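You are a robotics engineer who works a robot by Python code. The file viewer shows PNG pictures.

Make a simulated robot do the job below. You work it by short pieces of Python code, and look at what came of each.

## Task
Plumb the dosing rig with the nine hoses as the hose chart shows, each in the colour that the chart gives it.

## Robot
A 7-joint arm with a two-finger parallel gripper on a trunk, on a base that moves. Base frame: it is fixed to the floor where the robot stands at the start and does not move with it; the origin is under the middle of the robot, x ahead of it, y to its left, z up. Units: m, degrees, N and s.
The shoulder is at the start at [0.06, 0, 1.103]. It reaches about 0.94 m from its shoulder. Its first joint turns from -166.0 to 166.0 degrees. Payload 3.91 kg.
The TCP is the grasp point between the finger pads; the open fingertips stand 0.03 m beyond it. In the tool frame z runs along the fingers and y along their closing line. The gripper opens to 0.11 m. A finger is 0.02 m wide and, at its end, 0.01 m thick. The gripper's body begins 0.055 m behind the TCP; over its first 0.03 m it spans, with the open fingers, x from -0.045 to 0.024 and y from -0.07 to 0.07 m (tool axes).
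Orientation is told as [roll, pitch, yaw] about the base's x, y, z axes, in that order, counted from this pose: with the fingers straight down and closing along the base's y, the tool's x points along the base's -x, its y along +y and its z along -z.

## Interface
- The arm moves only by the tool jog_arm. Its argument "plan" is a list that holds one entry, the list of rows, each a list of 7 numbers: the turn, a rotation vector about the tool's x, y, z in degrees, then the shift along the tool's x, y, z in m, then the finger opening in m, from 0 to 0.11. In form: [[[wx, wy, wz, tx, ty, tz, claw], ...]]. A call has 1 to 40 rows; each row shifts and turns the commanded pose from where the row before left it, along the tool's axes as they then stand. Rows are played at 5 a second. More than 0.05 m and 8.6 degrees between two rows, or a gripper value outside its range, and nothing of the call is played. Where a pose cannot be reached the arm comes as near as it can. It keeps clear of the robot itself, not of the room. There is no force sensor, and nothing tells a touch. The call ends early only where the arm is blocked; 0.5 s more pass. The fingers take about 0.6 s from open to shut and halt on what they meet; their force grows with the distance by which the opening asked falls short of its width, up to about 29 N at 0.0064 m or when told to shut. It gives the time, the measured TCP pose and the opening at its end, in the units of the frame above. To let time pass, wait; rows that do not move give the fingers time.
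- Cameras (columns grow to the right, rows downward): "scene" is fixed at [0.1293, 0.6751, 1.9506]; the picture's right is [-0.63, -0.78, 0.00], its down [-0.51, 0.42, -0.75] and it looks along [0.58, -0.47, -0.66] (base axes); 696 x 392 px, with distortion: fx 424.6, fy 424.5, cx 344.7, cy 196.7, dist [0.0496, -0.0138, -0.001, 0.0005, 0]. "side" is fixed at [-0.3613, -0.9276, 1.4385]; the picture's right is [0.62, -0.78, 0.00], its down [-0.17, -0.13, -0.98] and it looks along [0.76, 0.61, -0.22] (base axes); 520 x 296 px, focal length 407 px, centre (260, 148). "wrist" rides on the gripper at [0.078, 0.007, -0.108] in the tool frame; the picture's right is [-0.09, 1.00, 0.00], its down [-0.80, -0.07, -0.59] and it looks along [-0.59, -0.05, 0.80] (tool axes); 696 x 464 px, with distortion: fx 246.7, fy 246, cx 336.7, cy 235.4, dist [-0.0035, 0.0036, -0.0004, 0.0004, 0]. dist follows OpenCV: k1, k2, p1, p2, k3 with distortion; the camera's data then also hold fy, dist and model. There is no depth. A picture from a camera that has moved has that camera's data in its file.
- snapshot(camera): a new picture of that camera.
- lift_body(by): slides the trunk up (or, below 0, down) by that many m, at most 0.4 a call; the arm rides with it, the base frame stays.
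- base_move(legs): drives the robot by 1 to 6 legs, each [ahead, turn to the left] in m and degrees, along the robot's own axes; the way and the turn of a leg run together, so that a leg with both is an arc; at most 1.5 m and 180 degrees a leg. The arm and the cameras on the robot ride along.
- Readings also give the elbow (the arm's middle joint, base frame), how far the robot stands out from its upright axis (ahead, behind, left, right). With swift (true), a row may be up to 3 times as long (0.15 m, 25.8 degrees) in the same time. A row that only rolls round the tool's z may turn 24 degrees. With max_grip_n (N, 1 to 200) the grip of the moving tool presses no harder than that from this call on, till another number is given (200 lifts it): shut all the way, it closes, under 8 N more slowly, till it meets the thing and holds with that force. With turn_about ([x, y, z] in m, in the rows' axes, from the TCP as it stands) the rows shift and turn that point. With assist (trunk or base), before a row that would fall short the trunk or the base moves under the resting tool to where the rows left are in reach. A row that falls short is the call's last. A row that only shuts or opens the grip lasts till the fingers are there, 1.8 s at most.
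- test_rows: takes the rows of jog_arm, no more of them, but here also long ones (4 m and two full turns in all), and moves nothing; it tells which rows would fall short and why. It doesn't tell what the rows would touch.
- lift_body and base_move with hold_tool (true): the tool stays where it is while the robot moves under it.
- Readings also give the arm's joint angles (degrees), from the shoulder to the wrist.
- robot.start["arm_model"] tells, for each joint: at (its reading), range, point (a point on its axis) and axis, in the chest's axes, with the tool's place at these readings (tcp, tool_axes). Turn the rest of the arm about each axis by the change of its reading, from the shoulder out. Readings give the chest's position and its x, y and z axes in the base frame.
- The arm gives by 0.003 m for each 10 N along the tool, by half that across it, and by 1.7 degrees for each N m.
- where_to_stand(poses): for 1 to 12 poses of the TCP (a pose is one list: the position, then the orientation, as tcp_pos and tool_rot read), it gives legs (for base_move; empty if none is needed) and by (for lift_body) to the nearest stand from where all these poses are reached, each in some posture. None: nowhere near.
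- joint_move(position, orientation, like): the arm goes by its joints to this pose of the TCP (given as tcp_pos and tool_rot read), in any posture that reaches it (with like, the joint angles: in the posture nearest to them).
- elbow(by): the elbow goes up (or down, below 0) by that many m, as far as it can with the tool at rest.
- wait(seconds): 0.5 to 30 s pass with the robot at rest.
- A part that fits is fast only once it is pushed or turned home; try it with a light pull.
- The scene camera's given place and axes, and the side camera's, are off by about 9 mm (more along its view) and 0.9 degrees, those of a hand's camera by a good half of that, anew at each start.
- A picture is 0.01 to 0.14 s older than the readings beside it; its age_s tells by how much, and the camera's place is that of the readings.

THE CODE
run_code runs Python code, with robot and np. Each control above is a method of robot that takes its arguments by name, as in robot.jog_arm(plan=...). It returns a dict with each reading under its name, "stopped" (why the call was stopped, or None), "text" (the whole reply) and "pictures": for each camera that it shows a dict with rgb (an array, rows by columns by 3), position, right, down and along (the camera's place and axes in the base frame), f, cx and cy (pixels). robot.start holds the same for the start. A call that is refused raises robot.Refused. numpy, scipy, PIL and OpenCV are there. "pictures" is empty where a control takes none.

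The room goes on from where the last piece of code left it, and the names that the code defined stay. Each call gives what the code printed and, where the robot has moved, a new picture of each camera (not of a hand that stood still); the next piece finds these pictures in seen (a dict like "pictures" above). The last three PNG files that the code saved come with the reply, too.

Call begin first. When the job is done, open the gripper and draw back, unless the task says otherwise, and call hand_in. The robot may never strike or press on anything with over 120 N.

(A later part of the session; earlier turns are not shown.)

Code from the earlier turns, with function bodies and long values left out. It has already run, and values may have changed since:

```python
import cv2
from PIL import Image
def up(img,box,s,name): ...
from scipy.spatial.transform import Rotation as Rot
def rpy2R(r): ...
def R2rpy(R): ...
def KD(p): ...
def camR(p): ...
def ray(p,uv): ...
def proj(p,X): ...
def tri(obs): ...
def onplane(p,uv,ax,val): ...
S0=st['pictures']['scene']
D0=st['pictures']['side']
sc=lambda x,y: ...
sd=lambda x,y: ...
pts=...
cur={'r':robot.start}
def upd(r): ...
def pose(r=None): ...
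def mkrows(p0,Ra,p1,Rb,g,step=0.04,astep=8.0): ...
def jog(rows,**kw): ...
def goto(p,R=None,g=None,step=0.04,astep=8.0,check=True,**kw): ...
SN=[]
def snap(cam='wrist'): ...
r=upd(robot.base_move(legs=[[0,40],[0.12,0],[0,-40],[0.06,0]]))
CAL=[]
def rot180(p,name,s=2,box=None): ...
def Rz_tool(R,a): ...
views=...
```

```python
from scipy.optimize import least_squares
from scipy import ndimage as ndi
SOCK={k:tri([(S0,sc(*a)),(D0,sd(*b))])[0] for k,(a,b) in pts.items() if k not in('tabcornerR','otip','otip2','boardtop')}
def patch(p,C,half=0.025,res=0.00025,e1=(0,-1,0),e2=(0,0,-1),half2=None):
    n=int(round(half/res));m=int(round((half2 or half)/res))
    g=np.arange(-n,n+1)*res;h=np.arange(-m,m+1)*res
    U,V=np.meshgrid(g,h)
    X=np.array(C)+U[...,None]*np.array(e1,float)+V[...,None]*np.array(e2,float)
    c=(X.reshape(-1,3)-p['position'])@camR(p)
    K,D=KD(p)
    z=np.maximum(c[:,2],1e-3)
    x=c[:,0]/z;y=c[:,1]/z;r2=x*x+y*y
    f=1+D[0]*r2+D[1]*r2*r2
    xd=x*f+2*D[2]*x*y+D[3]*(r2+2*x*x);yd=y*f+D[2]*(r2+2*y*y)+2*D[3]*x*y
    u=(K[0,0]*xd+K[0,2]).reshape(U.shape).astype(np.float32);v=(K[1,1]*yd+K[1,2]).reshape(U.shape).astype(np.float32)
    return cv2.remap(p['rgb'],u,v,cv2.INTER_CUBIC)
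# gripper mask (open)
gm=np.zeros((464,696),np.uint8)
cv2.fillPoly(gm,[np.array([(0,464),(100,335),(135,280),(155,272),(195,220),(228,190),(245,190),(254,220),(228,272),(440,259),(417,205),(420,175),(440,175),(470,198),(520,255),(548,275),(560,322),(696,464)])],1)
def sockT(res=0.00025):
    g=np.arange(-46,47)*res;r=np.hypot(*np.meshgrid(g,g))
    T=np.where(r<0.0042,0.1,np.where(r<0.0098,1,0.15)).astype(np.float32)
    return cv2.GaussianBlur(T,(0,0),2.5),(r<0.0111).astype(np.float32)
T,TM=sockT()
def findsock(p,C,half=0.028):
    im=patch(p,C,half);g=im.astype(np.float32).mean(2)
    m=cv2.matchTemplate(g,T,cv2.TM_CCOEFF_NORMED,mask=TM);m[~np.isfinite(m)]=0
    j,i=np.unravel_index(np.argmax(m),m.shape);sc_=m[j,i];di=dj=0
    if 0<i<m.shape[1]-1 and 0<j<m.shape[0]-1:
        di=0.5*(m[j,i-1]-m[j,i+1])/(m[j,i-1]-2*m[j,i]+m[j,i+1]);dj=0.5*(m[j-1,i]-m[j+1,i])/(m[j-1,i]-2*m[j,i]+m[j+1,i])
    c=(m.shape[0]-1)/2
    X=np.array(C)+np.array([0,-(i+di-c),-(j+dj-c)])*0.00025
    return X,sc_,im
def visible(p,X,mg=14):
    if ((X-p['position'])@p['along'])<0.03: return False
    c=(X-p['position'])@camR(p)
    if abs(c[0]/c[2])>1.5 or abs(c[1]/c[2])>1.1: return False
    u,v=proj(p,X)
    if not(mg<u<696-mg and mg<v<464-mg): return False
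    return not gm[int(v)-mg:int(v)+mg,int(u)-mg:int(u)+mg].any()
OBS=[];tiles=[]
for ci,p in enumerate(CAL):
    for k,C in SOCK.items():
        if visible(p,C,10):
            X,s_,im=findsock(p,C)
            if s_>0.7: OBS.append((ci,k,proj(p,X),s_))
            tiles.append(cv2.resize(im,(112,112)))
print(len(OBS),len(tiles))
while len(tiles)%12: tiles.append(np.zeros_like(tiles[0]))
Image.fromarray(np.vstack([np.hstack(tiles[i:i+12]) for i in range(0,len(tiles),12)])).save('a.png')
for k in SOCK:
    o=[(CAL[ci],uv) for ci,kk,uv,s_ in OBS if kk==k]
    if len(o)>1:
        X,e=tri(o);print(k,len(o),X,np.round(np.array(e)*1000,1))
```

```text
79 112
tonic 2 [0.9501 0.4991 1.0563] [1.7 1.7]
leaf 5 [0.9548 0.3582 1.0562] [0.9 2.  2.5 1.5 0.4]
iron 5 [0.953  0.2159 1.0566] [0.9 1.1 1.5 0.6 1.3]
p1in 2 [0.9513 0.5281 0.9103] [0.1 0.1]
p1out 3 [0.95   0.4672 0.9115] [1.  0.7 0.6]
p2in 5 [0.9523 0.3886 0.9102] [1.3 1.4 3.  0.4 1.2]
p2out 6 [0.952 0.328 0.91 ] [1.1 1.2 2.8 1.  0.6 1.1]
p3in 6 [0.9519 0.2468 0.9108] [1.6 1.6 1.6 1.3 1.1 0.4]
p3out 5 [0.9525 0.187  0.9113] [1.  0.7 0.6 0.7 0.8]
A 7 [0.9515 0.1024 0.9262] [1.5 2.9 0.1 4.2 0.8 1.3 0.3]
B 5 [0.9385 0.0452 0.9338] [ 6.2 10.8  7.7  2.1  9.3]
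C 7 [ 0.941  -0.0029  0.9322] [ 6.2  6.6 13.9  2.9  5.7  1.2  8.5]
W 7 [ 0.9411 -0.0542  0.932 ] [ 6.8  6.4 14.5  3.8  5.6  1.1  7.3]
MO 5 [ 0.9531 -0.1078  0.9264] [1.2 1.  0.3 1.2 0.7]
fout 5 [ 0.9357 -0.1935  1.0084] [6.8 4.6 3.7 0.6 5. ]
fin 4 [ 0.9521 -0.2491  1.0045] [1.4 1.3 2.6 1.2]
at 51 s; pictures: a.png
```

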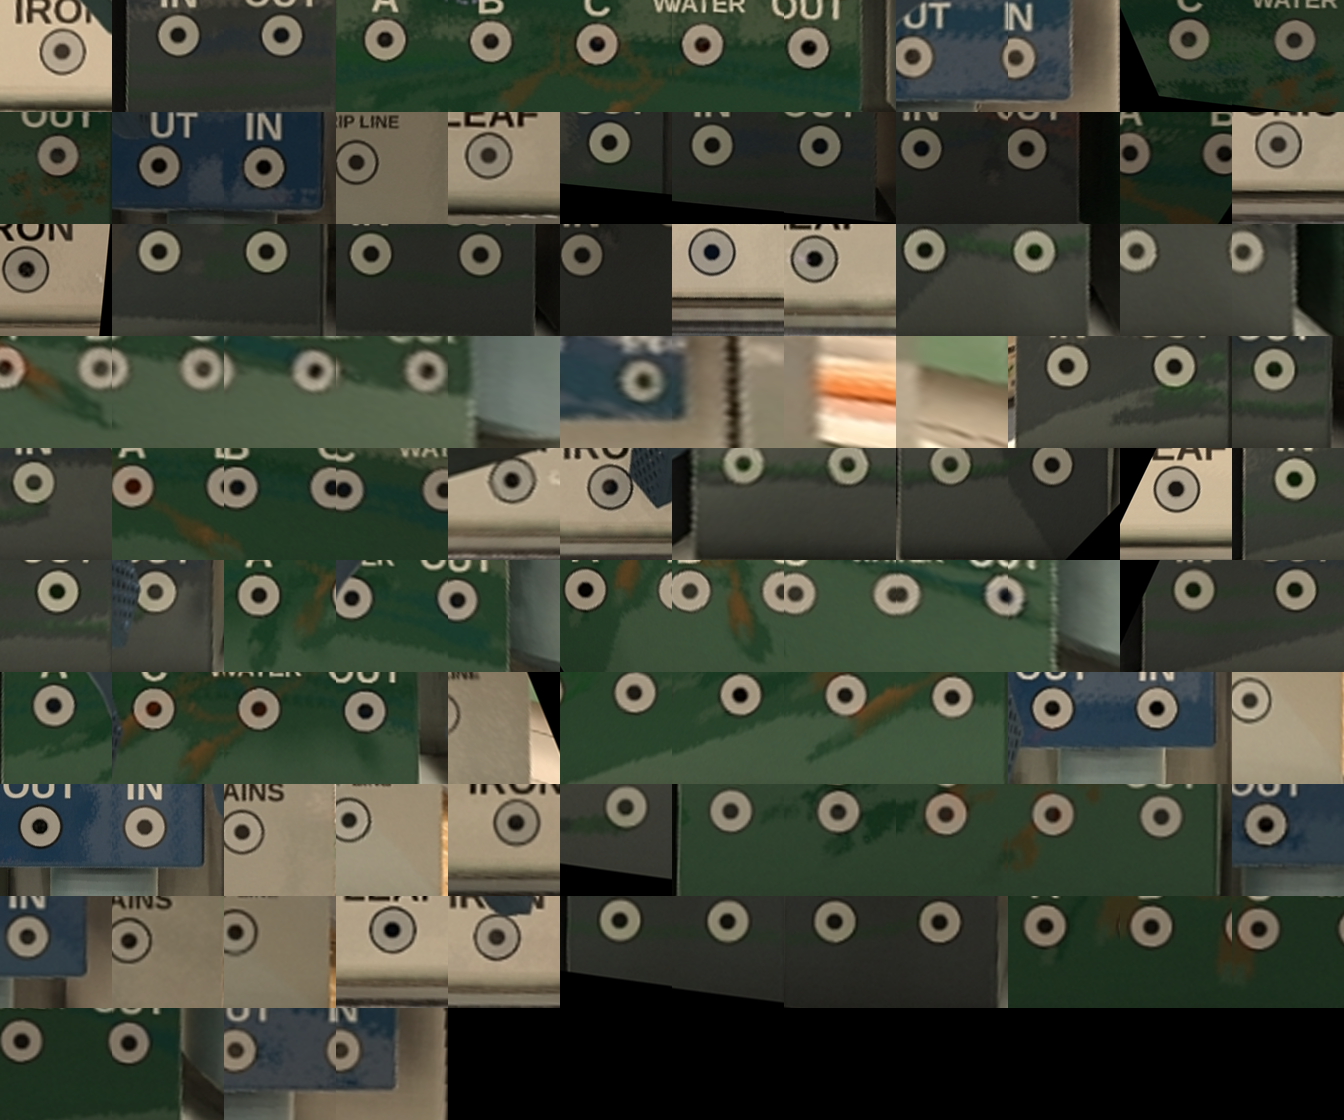

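```python
for k in SOCK:
    SOCK[k]=np.array([0.952,SOCK[k][1]+0.009,SOCK[k][2]+0.005])
for k in ('tonic','leaf','iron'): SOCK[k][2]=1.056
def detect_all(cams,half=0.021):
    OBS=[]
    for ci,p in enumerate(cams):
        for k,C in SOCK.items():
            if visible(p,C,10):
                X,s_,im=findsock(p,C,half)
                if s_>0.6: OBS.append((ci,k,proj(p,X),s_))
    return OBS
OBS=detect_all(CAL);print(len(OBS))
keys=list(SOCK)
def corr(p,x):
    q=dict(p);R=camR(p);q['position']=p['position']+R@x[3:6];R=R@Rot.from_rotvec(x[:3]).as_matrix()
    q['right'],q['down'],q['along']=R.T;return q
def fit(OBS,cams,pern=True,sp=0.0007,sa=np.radians(0.15)):
    n=len(cams)
    def res(x):
        P=x[6:6+54].reshape(-1,3);N=x[60:].reshape(-1,6)
        cs=[corr(corr(p,N[i]),x[:6]) for i,p in enumerate(cams)]
        r=[]
        for ci in range(n):
            o=[(keys.index(k),uv) for c,k,uv,s_ in OBS if c==ci]
            if o: r.append((np.atleast_2d(proj(cs[ci],P[[a for a,b in o]]))-np.array([b for a,b in o])).ravel()/0.2)
        r.append((N[:,:3]/sa).ravel());r.append((N[:,3:]/sp).ravel())
        r.append(x[:3]/np.radians(0.6));r.append(x[3:6]/0.005)
        r.append((P-np.array([SOCK[k] for k in keys])).ravel()/0.03)
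        return np.concatenate(r)
    x0=np.concatenate([np.zeros(6),np.array([SOCK[k] for k in keys]).ravel(),np.zeros(6*n)])
    s=least_squares(res,x0,loss='soft_l1',x_scale='jac')
    return s
s=fit(OBS,CAL);x=s.x
print('mount',np.degrees(x[:3]),x[3:6]*1000)
cov=np.linalg.inv(s.jac.T@s.jac);sdv=np.sqrt(np.diag(cov));print('sd',np.degrees(sdv[:3]),sdv[3:6]*1000)
for i,k in enumerate(keys): print(k,x[6+3*i:9+3*i],sdv[6+3*i:9+3*i]*1000,sum(o[1]==k for o in OBS))
N=x[60:].reshape(-1,6);print(np.hstack([np.degrees(N[:,:3]),N[:,3:]*1000]).round(2))
print('rms px',np.sqrt(np.mean((s.fun[:2*len(OBS)]*0.2)**2)))
r=upd(robot.wait(seconds=0.5));p=snap();R=rpy2R(p['rpy']);print(R.T@(p['position']-p['tcp']),(R.T@camR(p)).T.ravel())
```

```text
114
mount [-0.3632  0.4117 -0.1972] [2.5475 3.2567 0.2823]
sd [0.137  0.0772 0.0727] [0.8172 0.973  0.8825]
tonic [0.9507 0.5016 1.0611] [1.9257 1.0991 1.1994] 2
leaf [0.9518 0.3614 1.061 ] [1.0058 0.9193 1.1003] 4
iron [0.9521 0.2211 1.0612] [0.9648 0.8773 1.0751] 4
p1in [0.9514 0.5317 0.9156] [1.2936 1.1663 1.2199] 3
p1out [0.9518 0.4716 0.9157] [1.1167 0.9892 1.1797] 4
p2in [0.9521 0.3914 0.9158] [1.0072 0.8982 1.1424] 6
p2out [0.9522 0.3311 0.9159] [0.9608 0.8676 1.1222] 7
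p3in [0.9525 0.2512 0.916 ] [0.9113 0.8432 1.1008] 8
p3out [0.9528 0.1911 0.9161] [0.8815 0.8345 1.0895] 7
A [0.9532 0.1061 0.9312] [0.8607 0.8305 1.0769] 9
B [0.9534 0.0561 0.9312] [0.8657 0.8397 1.0776] 9
C [0.9537 0.0061 0.9312] [0.8714 0.8466 1.0803] 9
W [ 0.9539 -0.047   0.9313] [0.885  0.8521 1.0866] 9
MO [ 0.9542 -0.1039  0.9313] [0.9085 0.8602 1.0963] 9
fout [ 0.9546 -0.187   1.0094] [0.9763 0.8838 1.1056] 7
fin [ 0.9549 -0.2461  1.0095] [1.0439 0.9077 1.1268] 7
mains [ 0.9555 -0.3562  1.0216] [1.213  1.0939 1.1683] 5
drip [ 0.9557 -0.3564  0.9263] [1.2097 1.0436 1.2038] 5
[[-0.07 -0.03 -0.    1.21  0.08 -0.  ]
 [-0.05  0.05 -0.08  0.09 -0.03  0.65]
 [ 0.01  0.01 -0.03  0.02  0.16 -0.79]
 [-0.02  0.02  0.07 -0.07 -0.07  0.39]
 [ 0.05  0.01 -0.02 -0.45 -0.46  0.73]
 [-0.09  0.   -0.03  0.42  0.42 -0.03]
 [ 0.04  0.    0.03 -0.13 -0.01 -0.68]
 [ 0.05 -0.01  0.14 -0.06  0.35  0.09]
 [ 0.01  0.03 -0.05 -0.02 -0.08 -0.23]
 [-0.02  0.    0.05 -0.44 -0.07 -0.02]
 [ 0.06  0.01 -0.12 -0.25 -0.21 -0.36]
 [ 0.03 -0.07  0.01 -0.28 -0.27  0.83]
 [-0.02 -0.02 -0.03  0.51  0.16  0.02]
 [-0.01  0.02  0.06  0.09  0.08 -0.43]]
rms px 0.03680756435348109
[ 0.0768  0.0054 -0.1105] [-0.0877  0.9961  0.0017 -0.8013 -0.0695 -0.5943 -0.5919 -0.0535  0.8043]
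at 51 s; pictures: scene, wrist, side
```

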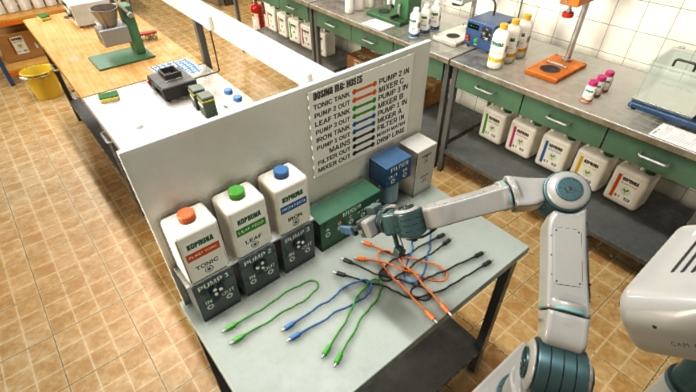

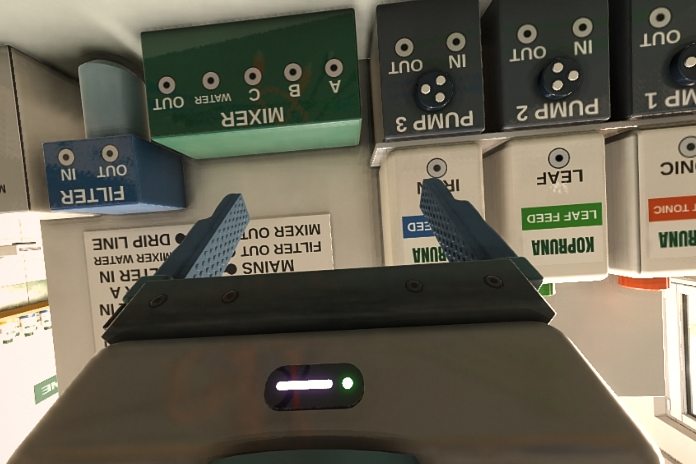

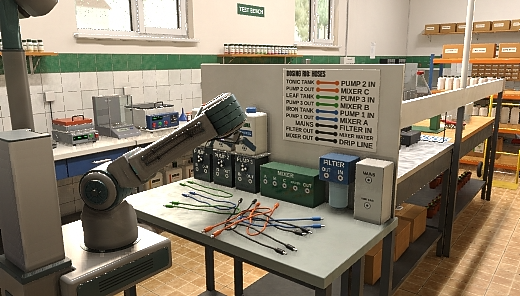

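```python
MX=x[:6].copy()
for i,k in enumerate(keys): SOCK[k]=x[6+3*i:9+3*i].copy()
# nominal mount from data
ts=[];Rs=[]
for p in SN:
    R=rpy2R(p['rpy']);ts.append(R.T@(p['position']-p['tcp']));Rs.append(R.T@camR(p))
print(np.mean(ts,0),np.std(ts,0));Rn=Rot.from_matrix(Rs).mean().as_matrix();print(Rn.T)
tn=np.array([0.0777,0.0070,-0.1084])
RC=Rn@Rot.from_rotvec(MX[:3]).as_matrix();TC=tn+Rn@MX[3:6]
print('true mount',TC,RC.T)
def look():
    p=snap()
    Rt=camR(p)@Rn.T;pt=p['position']-Rt@tn
    q=corr(p,MX);q['Rt']=Rt;q['pt']=pt;SN[-1]=q
    return q
print(robot.elbow(by=0.15)['text'])
```

```text
[ 0.0774  0.0065 -0.1085] [0.0007 0.0011 0.0008]
[[-0.088   0.9961  0.0004]
 [-0.801  -0.0705 -0.5945]
 [-0.5922 -0.0527  0.8041]]
true mount [ 0.0747  0.0093 -0.1101] [[-0.081   0.9967 -0.0033]
 [-0.7975 -0.0668 -0.5996]
 [-0.5979 -0.046   0.8003]]
t: 53.0
tcp_pos: [0.7815, 0.1007, 1.1219]
tool_rot: [0.0, -55.2, 0.0]
finger_gap: 0.1099
joint angles: [47.0, 24.2, 60.0, 121.5, 57.6, -24.1, -67.0]
elbow: [0.3563, -0.0311, 1.4412]
trunk travel left (down, up): [-0.548, 0.062]
robot x, y, heading: [0.1517, 0.0816, -0.1]
stands out: [0.659, 0.25, 0.258, 0.258]
chest position: [0.1515, 0.0786, 1.1019]
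chest axes: [[1.0, 0.0008, 0.0001], [-0.0008, 1.0, -0.0006], [-0.0001, 0.0006, 1.0]]
at 53 s; pictures: scene, wrist, side
```

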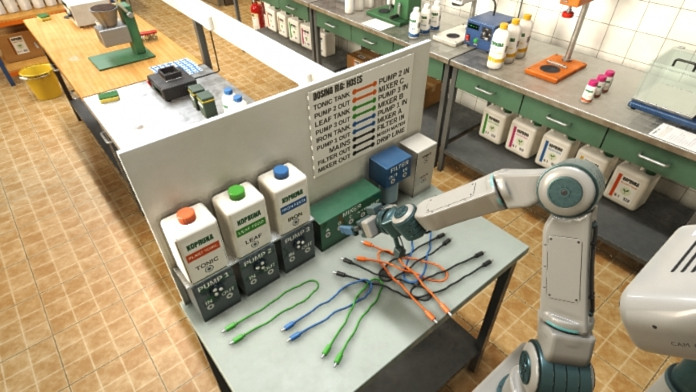

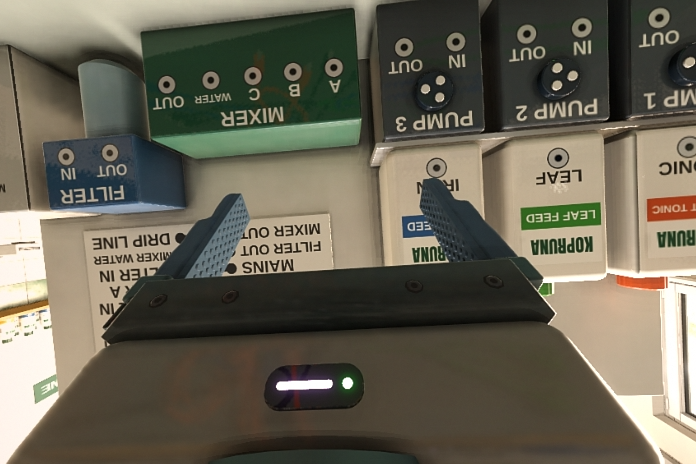

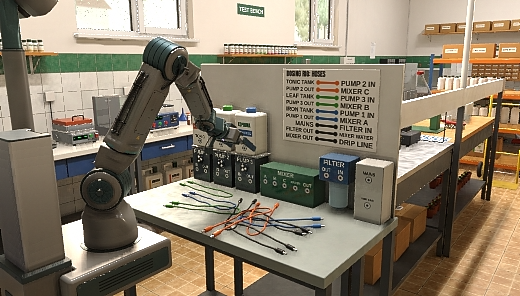

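```python
ZT=0.861
def projraw(p,X):
    c=(X.reshape(-1,3)-p['position'])@camR(p)
    K,D=KD(p);z=np.maximum(c[:,2],1e-3)
    x=c[:,0]/z;y=c[:,1]/z;r2=np.minimum(x*x+y*y,4)
    f=1+D[0]*r2+D[1]*r2*r2
    xd=x*f+2*D[2]*x*y+D[3]*(r2+2*x*x);yd=y*f+D[2]*(r2+2*y*y)+2*D[3]*x*y
    sh=X.shape[:-1]
    return (K[0,0]*xd+K[0,2]).reshape(sh).astype(np.float32),(K[1,1]*yd+K[1,2]).reshape(sh).astype(np.float32),c[:,2].reshape(sh)
def gmask(p):
    if p.get('cam')!='wrist': return np.zeros(p['rgb'].shape[:2],np.uint8)
    m=np.zeros((464,696),np.uint8)
    cv2.fillPoly(m,[np.array([(0,464),(100,335),(135,278),(520,253),(548,275),(560,322),(696,464)])],1)
    g=p.get('gap') or 0.11
    for sgn in (-1,1):
        P=[]
        for xx in (-0.013,0.013):
            for (yy,zz) in ((0,0.032),(0.013,0.032),(0.02,0.0),(0.026,-0.055),(0,-0.055)):
                P.append([xx,sgn*(g/2-0.002+yy),zz])
        uv=proj(dict(p,position=TC,right=RC[:,0],down=RC[:,1],along=RC[:,2]),np.array(P))
        cv2.fillConvexPoly(m,cv2.convexHull(np.round(uv).astype(np.int32)),1)
    return cv2.dilate(m,np.ones((3,3),np.uint8))
def ortho(ps,xr=(0.48,0.98),yr=(-0.46,0.64),res=0.0007,z=None,name='m.png',marks=(),grid=0.05):
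    z=ZT+0.005 if z is None else z
    xs=np.arange(xr[1],xr[0],-res);ys=np.arange(yr[1],yr[0],-res)
    Y,X=np.meshgrid(ys,xs);P=np.stack([X,Y,np.full_like(X,z)],-1)
    out=np.zeros(X.shape+(3,),np.uint8);best=np.zeros(X.shape)
    for p in ps:
        u,v,d=projraw(p,P);im=cv2.remap(p['rgb'],u,v,cv2.INTER_CUBIC)
        ok=cv2.remap(1-gmask(p),u,v,cv2.INTER_NEAREST)*(d>0.02)
        dist=np.linalg.norm(P-p['position'],axis=-1)
        w=ok*((p['position'][2]-z)/dist)**2/dist
        m=w>best;out[m]=im[m];best[m]=w[m]
    px=lambda x,y:(int(round((yr[1]-y)/res)),int(round((xr[1]-x)/res)))
    o=out.copy()
    for gx in np.arange(np.ceil(xr[0]/grid)*grid,xr[1],grid):
        for gy in np.arange(np.ceil(yr[0]/grid)*grid,yr[1],grid):
            cv2.drawMarker(o,px(gx,gy),(255,0,255),cv2.MARKER_CROSS,5,1)
        cv2.putText(o,'%.2f'%gx,(0,px(gx,0)[1]+4),0,0.4,(255,0,255),1,cv2.LINE_AA)
    for gy in np.arange(np.ceil(yr[0]/grid)*grid,yr[1],grid):
        cv2.putText(o,'%.2f'%gy,(px(0,gy)[0]-16,o.shape[0]-4),0,0.4,(255,0,255),1,cv2.LINE_AA)
    for m in marks: cv2.circle(o,px(m[0],m[1]),3,(255,0,0),1)
    if name: Image.fromarray(o).save(name)
    return out
def survey(ys=(-0.25,0.0,0.22,0.42),x=0.70,z=1.15,pitch=-10,**kw):
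    ps=[]
    for y in ys:
        goto([x,y,z],[0,pitch,0],g=0.11);upd(robot.wait(seconds=0.5));ps.append(look())
    ortho(ps,**kw);return ps
SV=survey(x=0.74,z=1.12,pitch=-10)
print(cur['r']['joint angles'])
```

```text
pose err [0.0035 0.0001 0.    ] 0.7728208751546427
[-42.1, 37.1, -12.6, 70.0, 1.8, 65.2, 32.4]
at 63 s; pictures: scene, wrist, side, m.png
```

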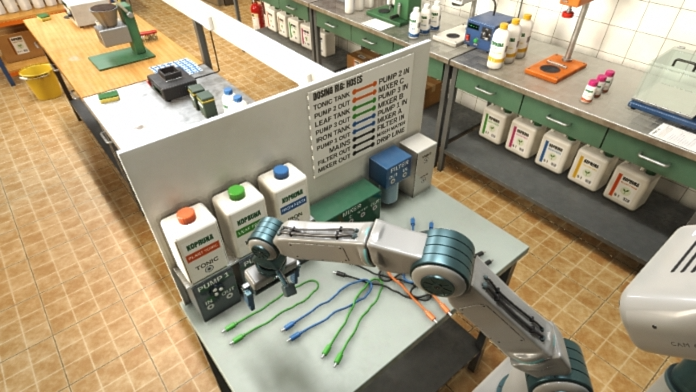

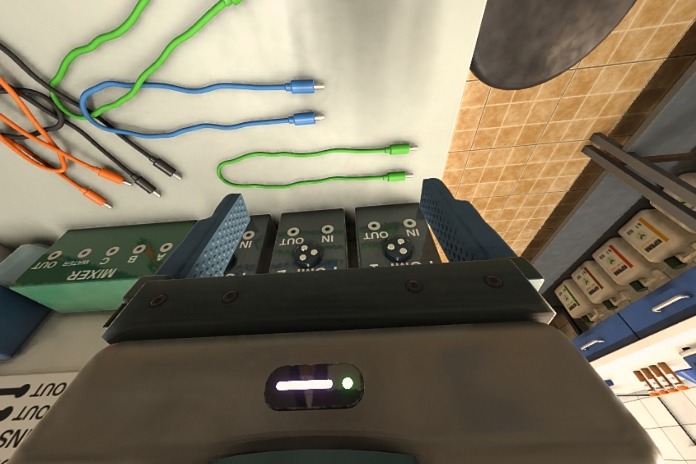

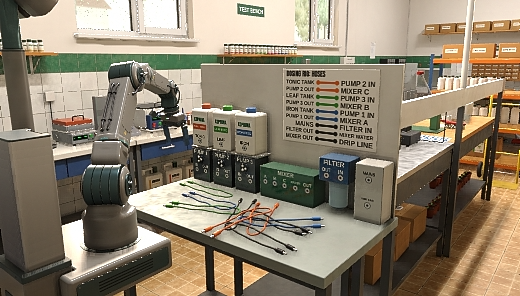

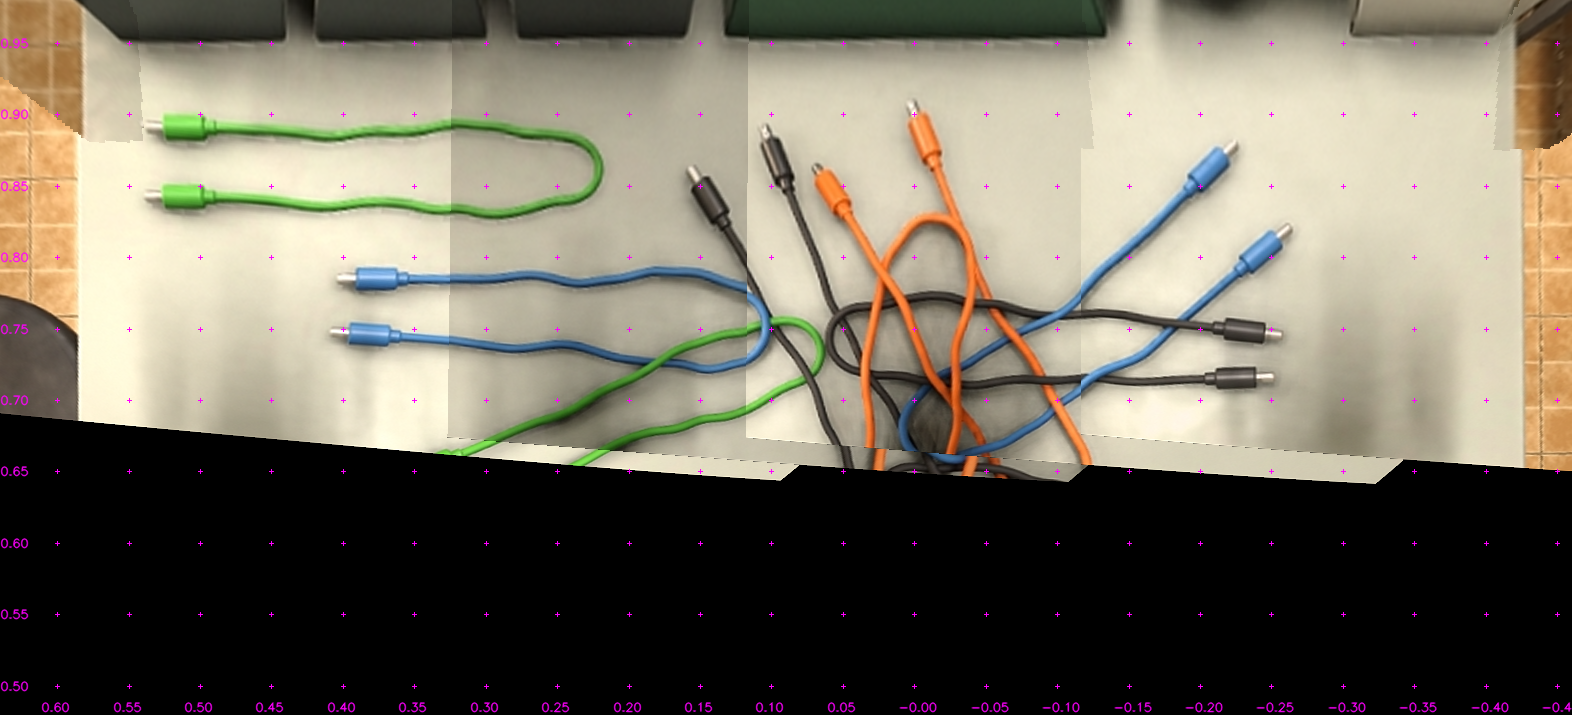

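```python
PV=[]
for p,o in [([0.80,0.38,0.94],[0,0,0]),([0.76,0.38,0.93],[0,-30,0]),([0.77,0.41,0.94],[0,0,90]),([0.785,0.38,0.93],[0,-30,90])]:
    goto(p,o);upd(robot.wait(seconds=0.5));PV.append(look());print(cur['r']['joint angles'],PV[-1]['pt'],R2rpy(PV[-1]['Rt']))
ims=[patch(p,[0.766,0.375,ZT+0.008],half=0.05,res=0.00015,e1=(0,-1,0),e2=(-1,0,0),half2=0.04) for p in PV]
Image.fromarray(np.vstack([np.hstack(ims[:2]),np.hstack(ims[2:])])).save('a.png')
Image.fromarray(np.vstack([np.hstack([p['rgb'][:300] for p in PV[:2]]),np.hstack([p['rgb'][:300] for p in PV[2:]])])).save('b.png')
```

```text
[-31.0, 56.1, -7.5, 63.6, 7.2, 60.3, 22.9] [0.7995 0.3794 0.9392] [ 0.1224 -0.3392  0.4187]
[-52.1, 45.8, -25.2, 97.4, 0.3, 15.5, 37.5] [0.7592 0.3797 0.931 ] [ -0.079  -29.6001  -0.0689]
[-21.1, 55.4, 18.6, 67.2, -17.8, 59.9, -49.1] [0.7686 0.4116 0.942 ] [-0.034  -0.0246 90.1498]
[3.3, 57.4, 38.0, 80.3, -3.8, 39.2, -70.5] [0.7852 0.3794 0.9309] [  0.0423 -30.0971  90.1581]
at 73 s; pictures: scene, wrist, side, a.png, b.png
```

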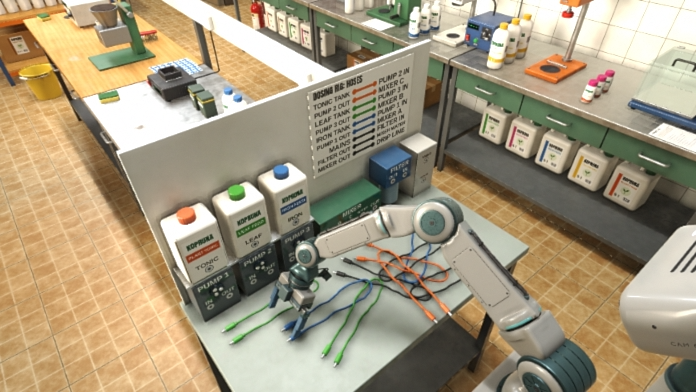

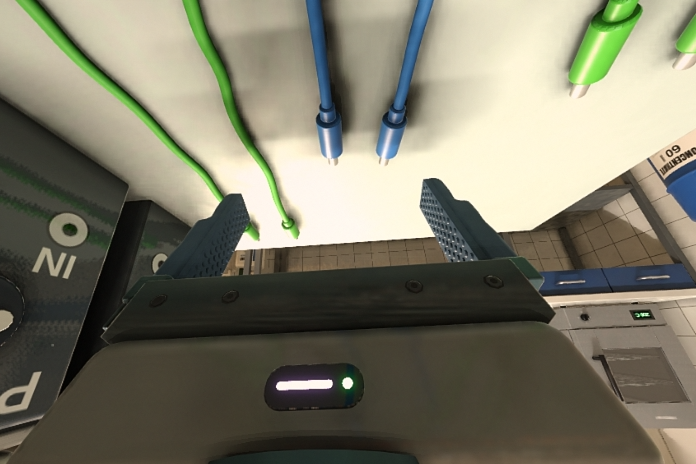

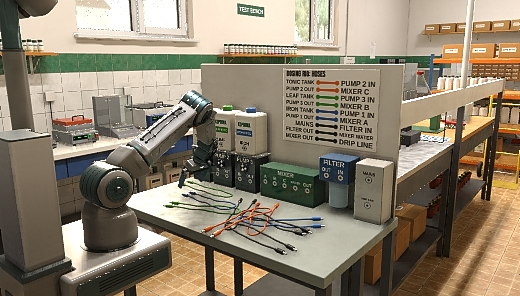

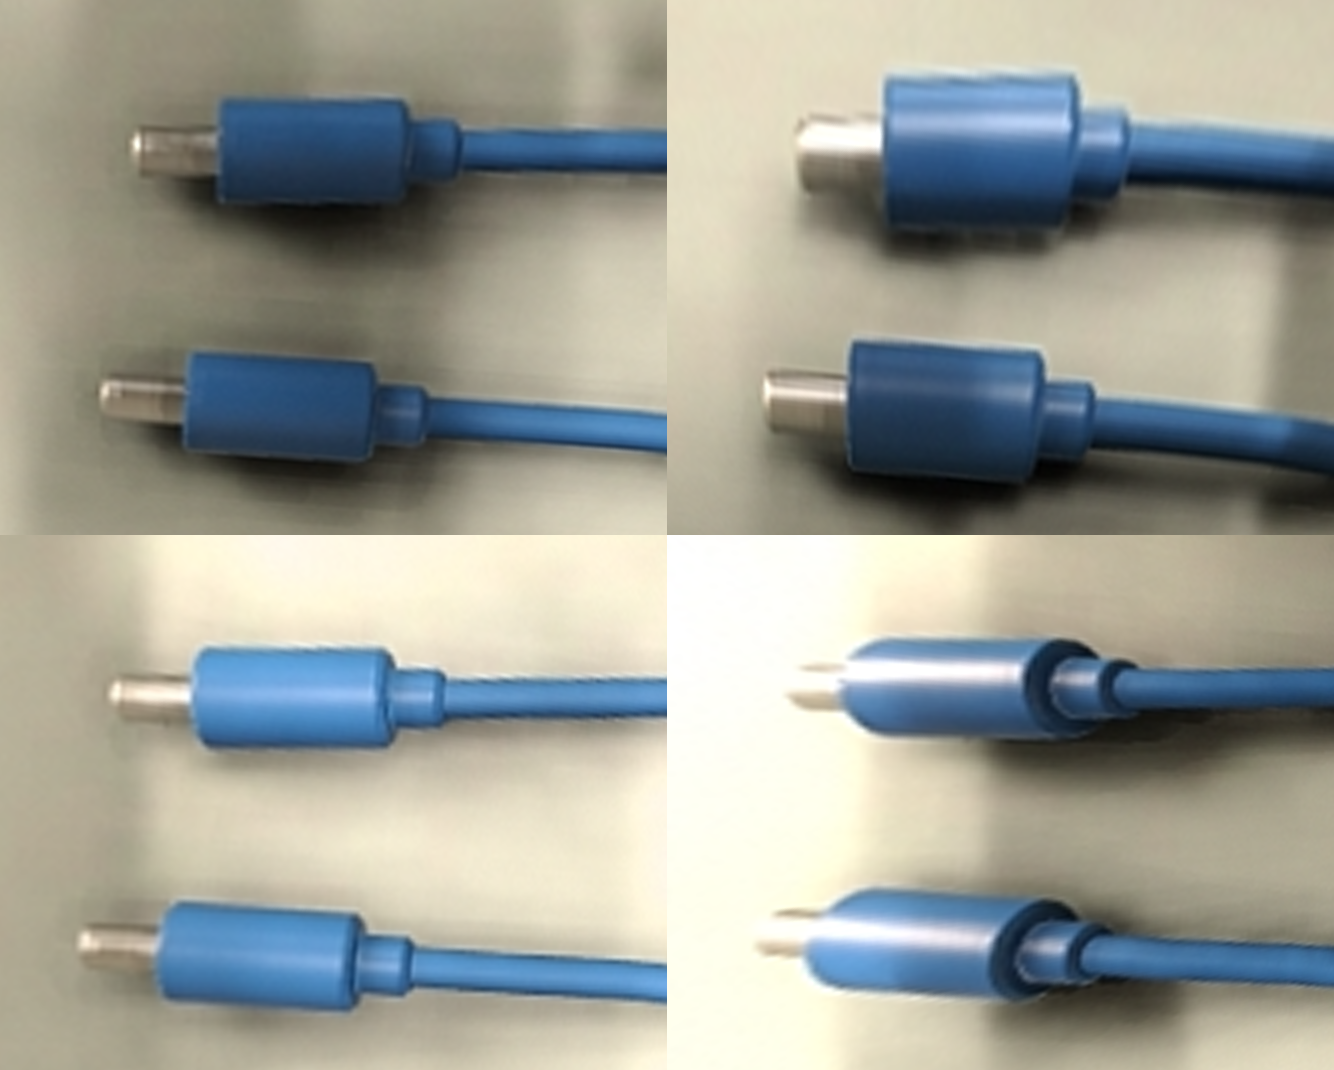

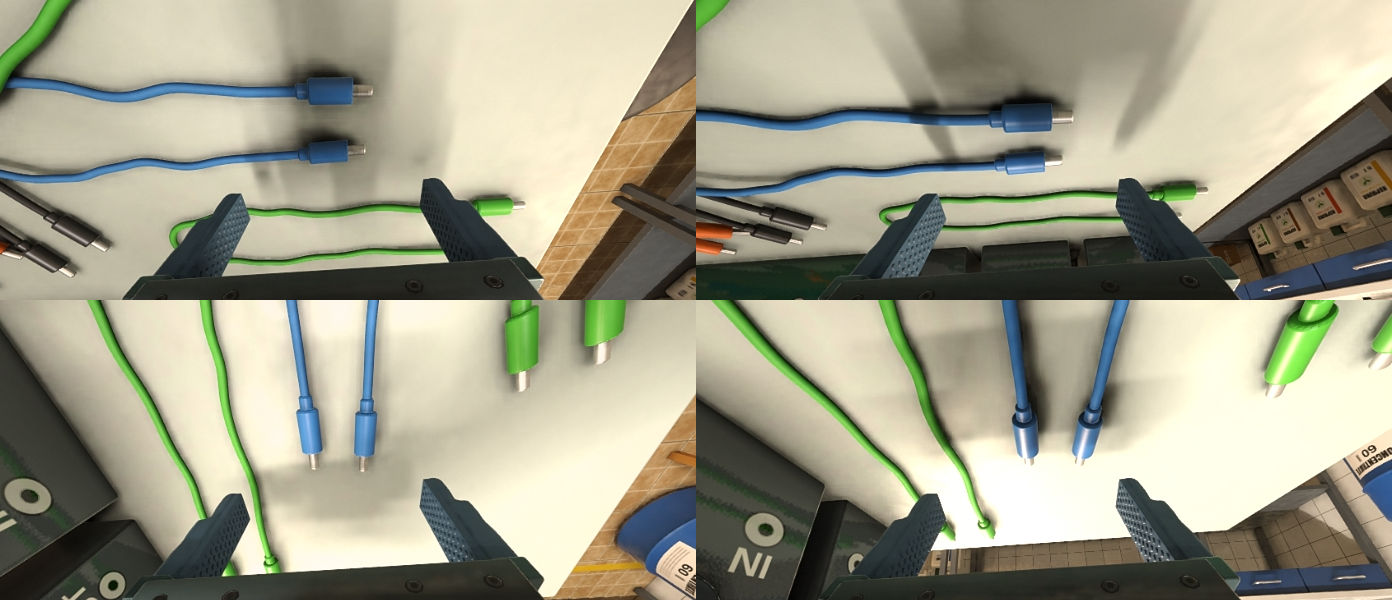

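```python
DIM={'Lb':0.028,'rb':0.0073,'Ls':0.0125,'rs':0.0035,'Lr':0.008,'rr':0.0043}
def cyls(D=None):
    D=D or DIM
    return [(-D['Lb'],0,D['rb']),(0,D['Ls'],D['rs']),(-D['Lb']-D['Lr'],-D['Lb'],D['rr']),(-D['Lb']-D['Lr']-0.03,-D['Lb']-D['Lr'],0.003)]
def occl(P,C,F,d,cy):
    # is the segment P->C blocked by a cylinder
    out=np.zeros(len(P),bool);V=C-P;V/=np.linalg.norm(V,axis=1)[:,None]
    ts=np.arange(0.0008,0.06,0.0006)
    Q=P[:,None,:]+V[:,None,:]*ts[None,:,None]-F
    s=Q@d;r=np.sqrt(np.maximum((Q**2).sum(-1)-s*s,0))
    for s0,s1,rr in cy: out|=((s>s0+1e-4)&(s<s1-1e-4)&(r<rr-2.5e-4)).any(1)
    return out
def basis(F,d,C):
    v=C-F;a=v-(v@d)*d;h=np.linalg.norm(a);a/=h;return a,np.cross(d,a),h,v@d
def samples(F,d,C):
    # list of (cyl index, kind, param)
    S=[]
    for sg in(-1,1):
        for t in np.linspace(0.08,0.92,12):S.append((0,0,t,sg))
        for t in np.linspace(0.15,0.85,5):S.append((1,0,t,sg))
        for t in np.linspace(0.25,0.75,2):S.append((2,0,t,sg))
    a,b,h,sc_=basis(F,d,C)
    for ci,n in((0,9),(1,5)):
        for ph in np.linspace(-65,65,n):
            S.append((ci,1,1,np.radians(ph)+(np.pi if sc_>0.005 else 0)))
    for ph in np.linspace(-70,70,9): S.append((0,1,0,np.radians(ph)+(np.pi if sc_<-0.035 else 0)))
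    return np.array(S)
def mpoints(S,F,d,C,D=None):
    cy=np.array(cyls(D));a,b,h,sc_=basis(F,d,C);c=cy[S[:,0].astype(int)]
    s=c[:,0]+(c[:,1]-c[:,0])*S[:,2];r=c[:,2].copy()
    side=S[:,1]==0
    ph=np.where(side,S[:,3]*np.arccos(r/h),S[:,3])
    # rounded rims
    bev=np.where(side,0,np.where(S[:,0]==1,0.0003,0.0002));r-=bev;s=s-bev*(2*S[:,2]-1)
    rad=np.cos(ph)[:,None]*a+np.sin(ph)[:,None]*b
    P=F+s[:,None]*d+r[:,None]*rad
    Tn=np.where(side[:,None],d,np.cross(d,rad))
    return P,Tn
def pj(p,P):
    u,v,_=projraw(p,P);return np.stack([u,v],-1).astype(float)
def pj64(p,P):
    if '_R' not in p: p['_R']=camR(p)
    c=(P-p['position'])@p['_R'];K,D=KD(p);x=c[:,0]/c[:,2];y=c[:,1]/c[:,2];r2=x*x+y*y;f=1+D[0]*r2+D[1]*r2*r2
    return np.stack([K[0,0]*(x*f+2*D[2]*x*y+D[3]*(r2+2*x*x))+K[0,2],K[1,1]*(y*f+D[2]*(r2+2*y*y)+2*D[3]*x*y)+K[1,2]],-1)
def fing_occl(p,P):
    if 'Rt' not in p: return np.zeros(len(P),bool)
    g=p.get('gap') or 0.11
    Q=(P-p['pt'])@p['Rt'];V=TC-Q;V/=np.linalg.norm(V,axis=1)[:,None]
    ts=np.arange(0.0,0.14,0.001);X=Q[:,None,:]+V[:,None,:]*ts[None,:,None]
    ay=np.abs(X[...,1])
    f=(np.abs(X[...,0])<0.0115)&(X[...,2]<0.031)&(ay>g/2-0.0012)&(ay<g/2+0.02)
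    bd=(X[...,2]<-0.055)&(X[...,0]<0.026)&(ay<0.07)
    return (f|bd).any(1)
def dvec(yaw,pit): return np.array([np.cos(yaw)*np.cos(pit),np.sin(yaw)*np.cos(pit),np.sin(pit)])
def lab(p):
    if '_L' not in p:
        L=cv2.cvtColor(p['rgb'].astype(np.float32)/255,cv2.COLOR_RGB2Lab);L[...,0]*=0.7;p['_L']=L
    return p['_L']
def edges(p,F,d,rng):
    C=p['position'];S=samples(F,d,C);P,Tn=mpoints(S,F,d,C)
    ok=~occl(P,C,F,d,cyls())&~fing_occl(p,P)
    uv=pj64(p,P);t=pj64(p,P+Tn*1e-4)-uv;t/=np.linalg.norm(t,axis=1)[:,None];n=np.stack([-t[:,1],t[:,0]],1)
    ok&=(uv[:,0]>4)&(uv[:,0]<691)&(uv[:,1]>4)&(uv[:,1]<459)
    S,uv,n,t=S[ok],uv[ok],n[ok],t[ok]
    if len(S)==0: return S,uv,n,np.zeros(0)
    ks=np.arange(-rng-1,rng+1.01,0.25);L=lab(p);prof=0
    for o in(-0.7,0,0.7):
        Q=(uv[:,None,:]+n[:,None,:]*ks[None,:,None]+t[:,None,:]*o).astype(np.float32)
        prof=prof+cv2.remap(L,Q[...,0],Q[...,1],cv2.INTER_CUBIC)/3
    g=np.linalg.norm(ndi.gaussian_filter1d(prof,2.0,axis=1,order=1),axis=-1)*4
    gw=g*np.exp(-0.5*(ks/(0.8*rng))**2);gw[:,:3]=0;gw[:,-3:]=0
    j=gw.argmax(1);ar=np.arange(len(j))
    for _ in range(4): j=np.clip(j+np.where(g[ar,j+1]>g[ar,j],1,np.where(g[ar,j-1]>g[ar,j],-1,0)),1,len(ks)-2)
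    den=g[ar,j-1]-2*g[ar,j]+g[ar,j+1];dj=np.clip(0.5*(g[ar,j-1]-g[ar,j+1])/np.where(den<-1e-6,den,-1e9),-1,1)
    return S,uv+n*(ks[j]+0.25*dj)[:,None],n,np.clip(g[ar,j]/8,0,1)
def fitplug(ps,x0,sig,rngs=(5,4,3,2,1.5),dims=False,xp=None):
    # x = F(3), yaw, pitch
    x0=np.array(x0,float);xp=x0 if xp is None else np.array(xp,float);x=x0.copy();sig=np.array(sig,float);dk=list(DIM)
    if dims: x=np.r_[x,[DIM[k] for k in dk]]
    for rng in rngs:
        E=[edges(p,x[:3],dvec(x[3],x[4]),rng) for p in ps]
        def res(x):
            D=dict(zip(dk,x[5:])) if dims else None;r=[]
            for p,(S,q,n,w) in zip(ps,E):
                if len(S):
                    P,_=mpoints(S,x[:3],dvec(x[3],x[4]),p['position'],D);e=((pj64(p,P)-q)*n).sum(1)/0.5
                    r.append(w*np.sign(e)*np.sqrt(np.log1p(e*e)))
            r.append((x[:5]-xp)/sig)
            if dims:r.append((x[5:]-[DIM[k] for k in dk])/0.001)
            return np.concatenate(r)
        s=least_squares(res,x,x_scale=np.r_[[1e-3]*3,0.03,0.03,[1e-3]*(len(x)-5)],diff_step=None,max_nfev=30);x=s.x
    n=sum(len(e[0]) for e in E);r=s.fun[:n];w=np.concatenate([e[3] for e in E])
    q=float((w*(np.abs(r)<0.85*w)).sum()/max(n,1))
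    return x,q,n
def drawplug(p,x,half=45,s=6,extra=()):
    F=x[:3];d=dvec(x[3],x[4]);C=p['position'];S=samples(F,d,C);P,_=mpoints(S,F,d,C)
    ok=~occl(P,C,F,d,cyls())&~fing_occl(p,P);uv=pj64(p,P[ok]);c=np.round(pj64(p,(F-0.01*d)[None])[0])
    M=np.array([[s,0,-s*(c[0]-half)],[0,s,-s*(c[1]-half)]],float)
    im=cv2.warpAffine(p['rgb'],M,(2*half*s,2*half*s),flags=cv2.INTER_CUBIC)
    for u in uv: cv2.circle(im,tuple(int(round(a)) for a in M@np.r_[u,1]),1,(255,0,255),-1)
    for X in extra: cv2.drawMarker(im,tuple(int(round(a)) for a in M@np.r_[pj64(p,np.array(X)[None])[0],1]),(0,255,255),cv2.MARKER_CROSS,9,1)
    return np.ascontiguousarray(im[::-1,::-1])
ims=[]
for x0 in ([0.7835,0.3925,ZT+0.0075,np.pi/2,0],[0.7455,0.3975,ZT+0.0075,np.radians(88),0]):
    xx,q,n=fitplug(PV,x0,[.01,.01,.01,.3,.2],dims=True);print(xx[:3],np.degrees(xx[3:5]),xx[5:]*1000,q,n)
    ims.append(np.hstack([drawplug(p,xx,40,5) for p in PV]))
    for p in PV:
        x1,q,n=fitplug([p],xx[:5],[.01,.01,.0002,.3,.03]);print('  ',x1[:3],np.degrees(x1[3:5]),q,n)
Image.fromarray(np.vstack(ims)).save('a.png')
```

```text
[0.7833 0.3923 0.8684] [89.3458 -1.3521] [28.0145  7.3603 12.8354  3.1339  7.9995  4.383 ] 0.513403058052063 226
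   [0.7836 0.3922 0.8684] [89.4088 -1.2382] 0.7141951322555542 61
   [0.783  0.3925 0.8684] [89.7957 -1.4915] 0.7343383431434631 61
   [0.7816 0.3944 0.8684] [89.896  -1.4255] 0.8317317366600037 54
   [0.7832 0.3919 0.8684] [89.4816 -1.2853] 0.8754246234893799 50
[0.7457 0.3973 0.8685] [85.8719  0.0557] [27.9046  7.2996 12.7137  3.1925  8.004   4.5231] 0.44209977984428406 228
   [0.746  0.3973 0.8685] [86.2496 -0.1909] 0.6267021894454956 61
   [0.7455 0.3973 0.8685] [85.2871 -0.611 ] 0.6508938074111938 61
   [0.7437 0.3994 0.8685] [86.2106 -0.1996] 0.8205518126487732 54
   [0.7456 0.3968 0.8684] [86.3893 -0.9402] 0.8767709136009216 50
at 73 s; pictures: a.png
```

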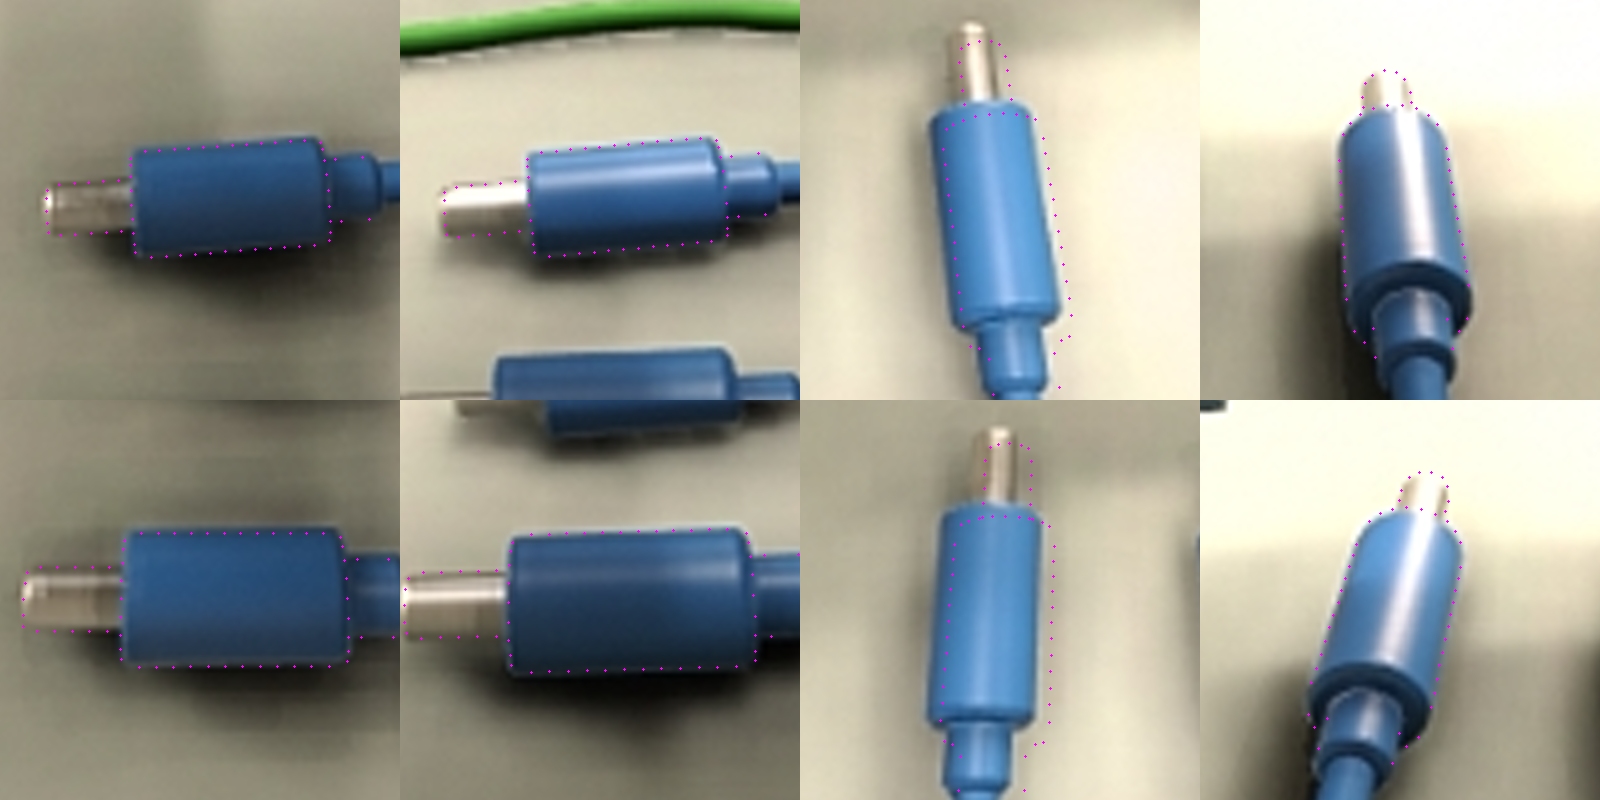

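```python
DIM.update(Lb=0.028,rb=0.00735,Ls=0.0128,rs=0.0032,Lr=0.008,rr=0.0044)
ZP=0.8684
goto([0.72,0.33,1.05],[0,0,20])
SV=[]
for p in ([0.62,0.3,1.05],[0.60,0.05,1.03],[0.58,-0.15,1.03],[0.72,-0.08,1.0],[0.74,0.08,1.0]):
    goto(p,[0,5,0]);upd(robot.wait(seconds=0.5));SV.append(look())
ortho(SV,xr=(0.48,0.93),yr=(-0.3,0.42),res=0.00045);
```

```text
at 86 s; pictures: scene, wrist, side, m.png
```

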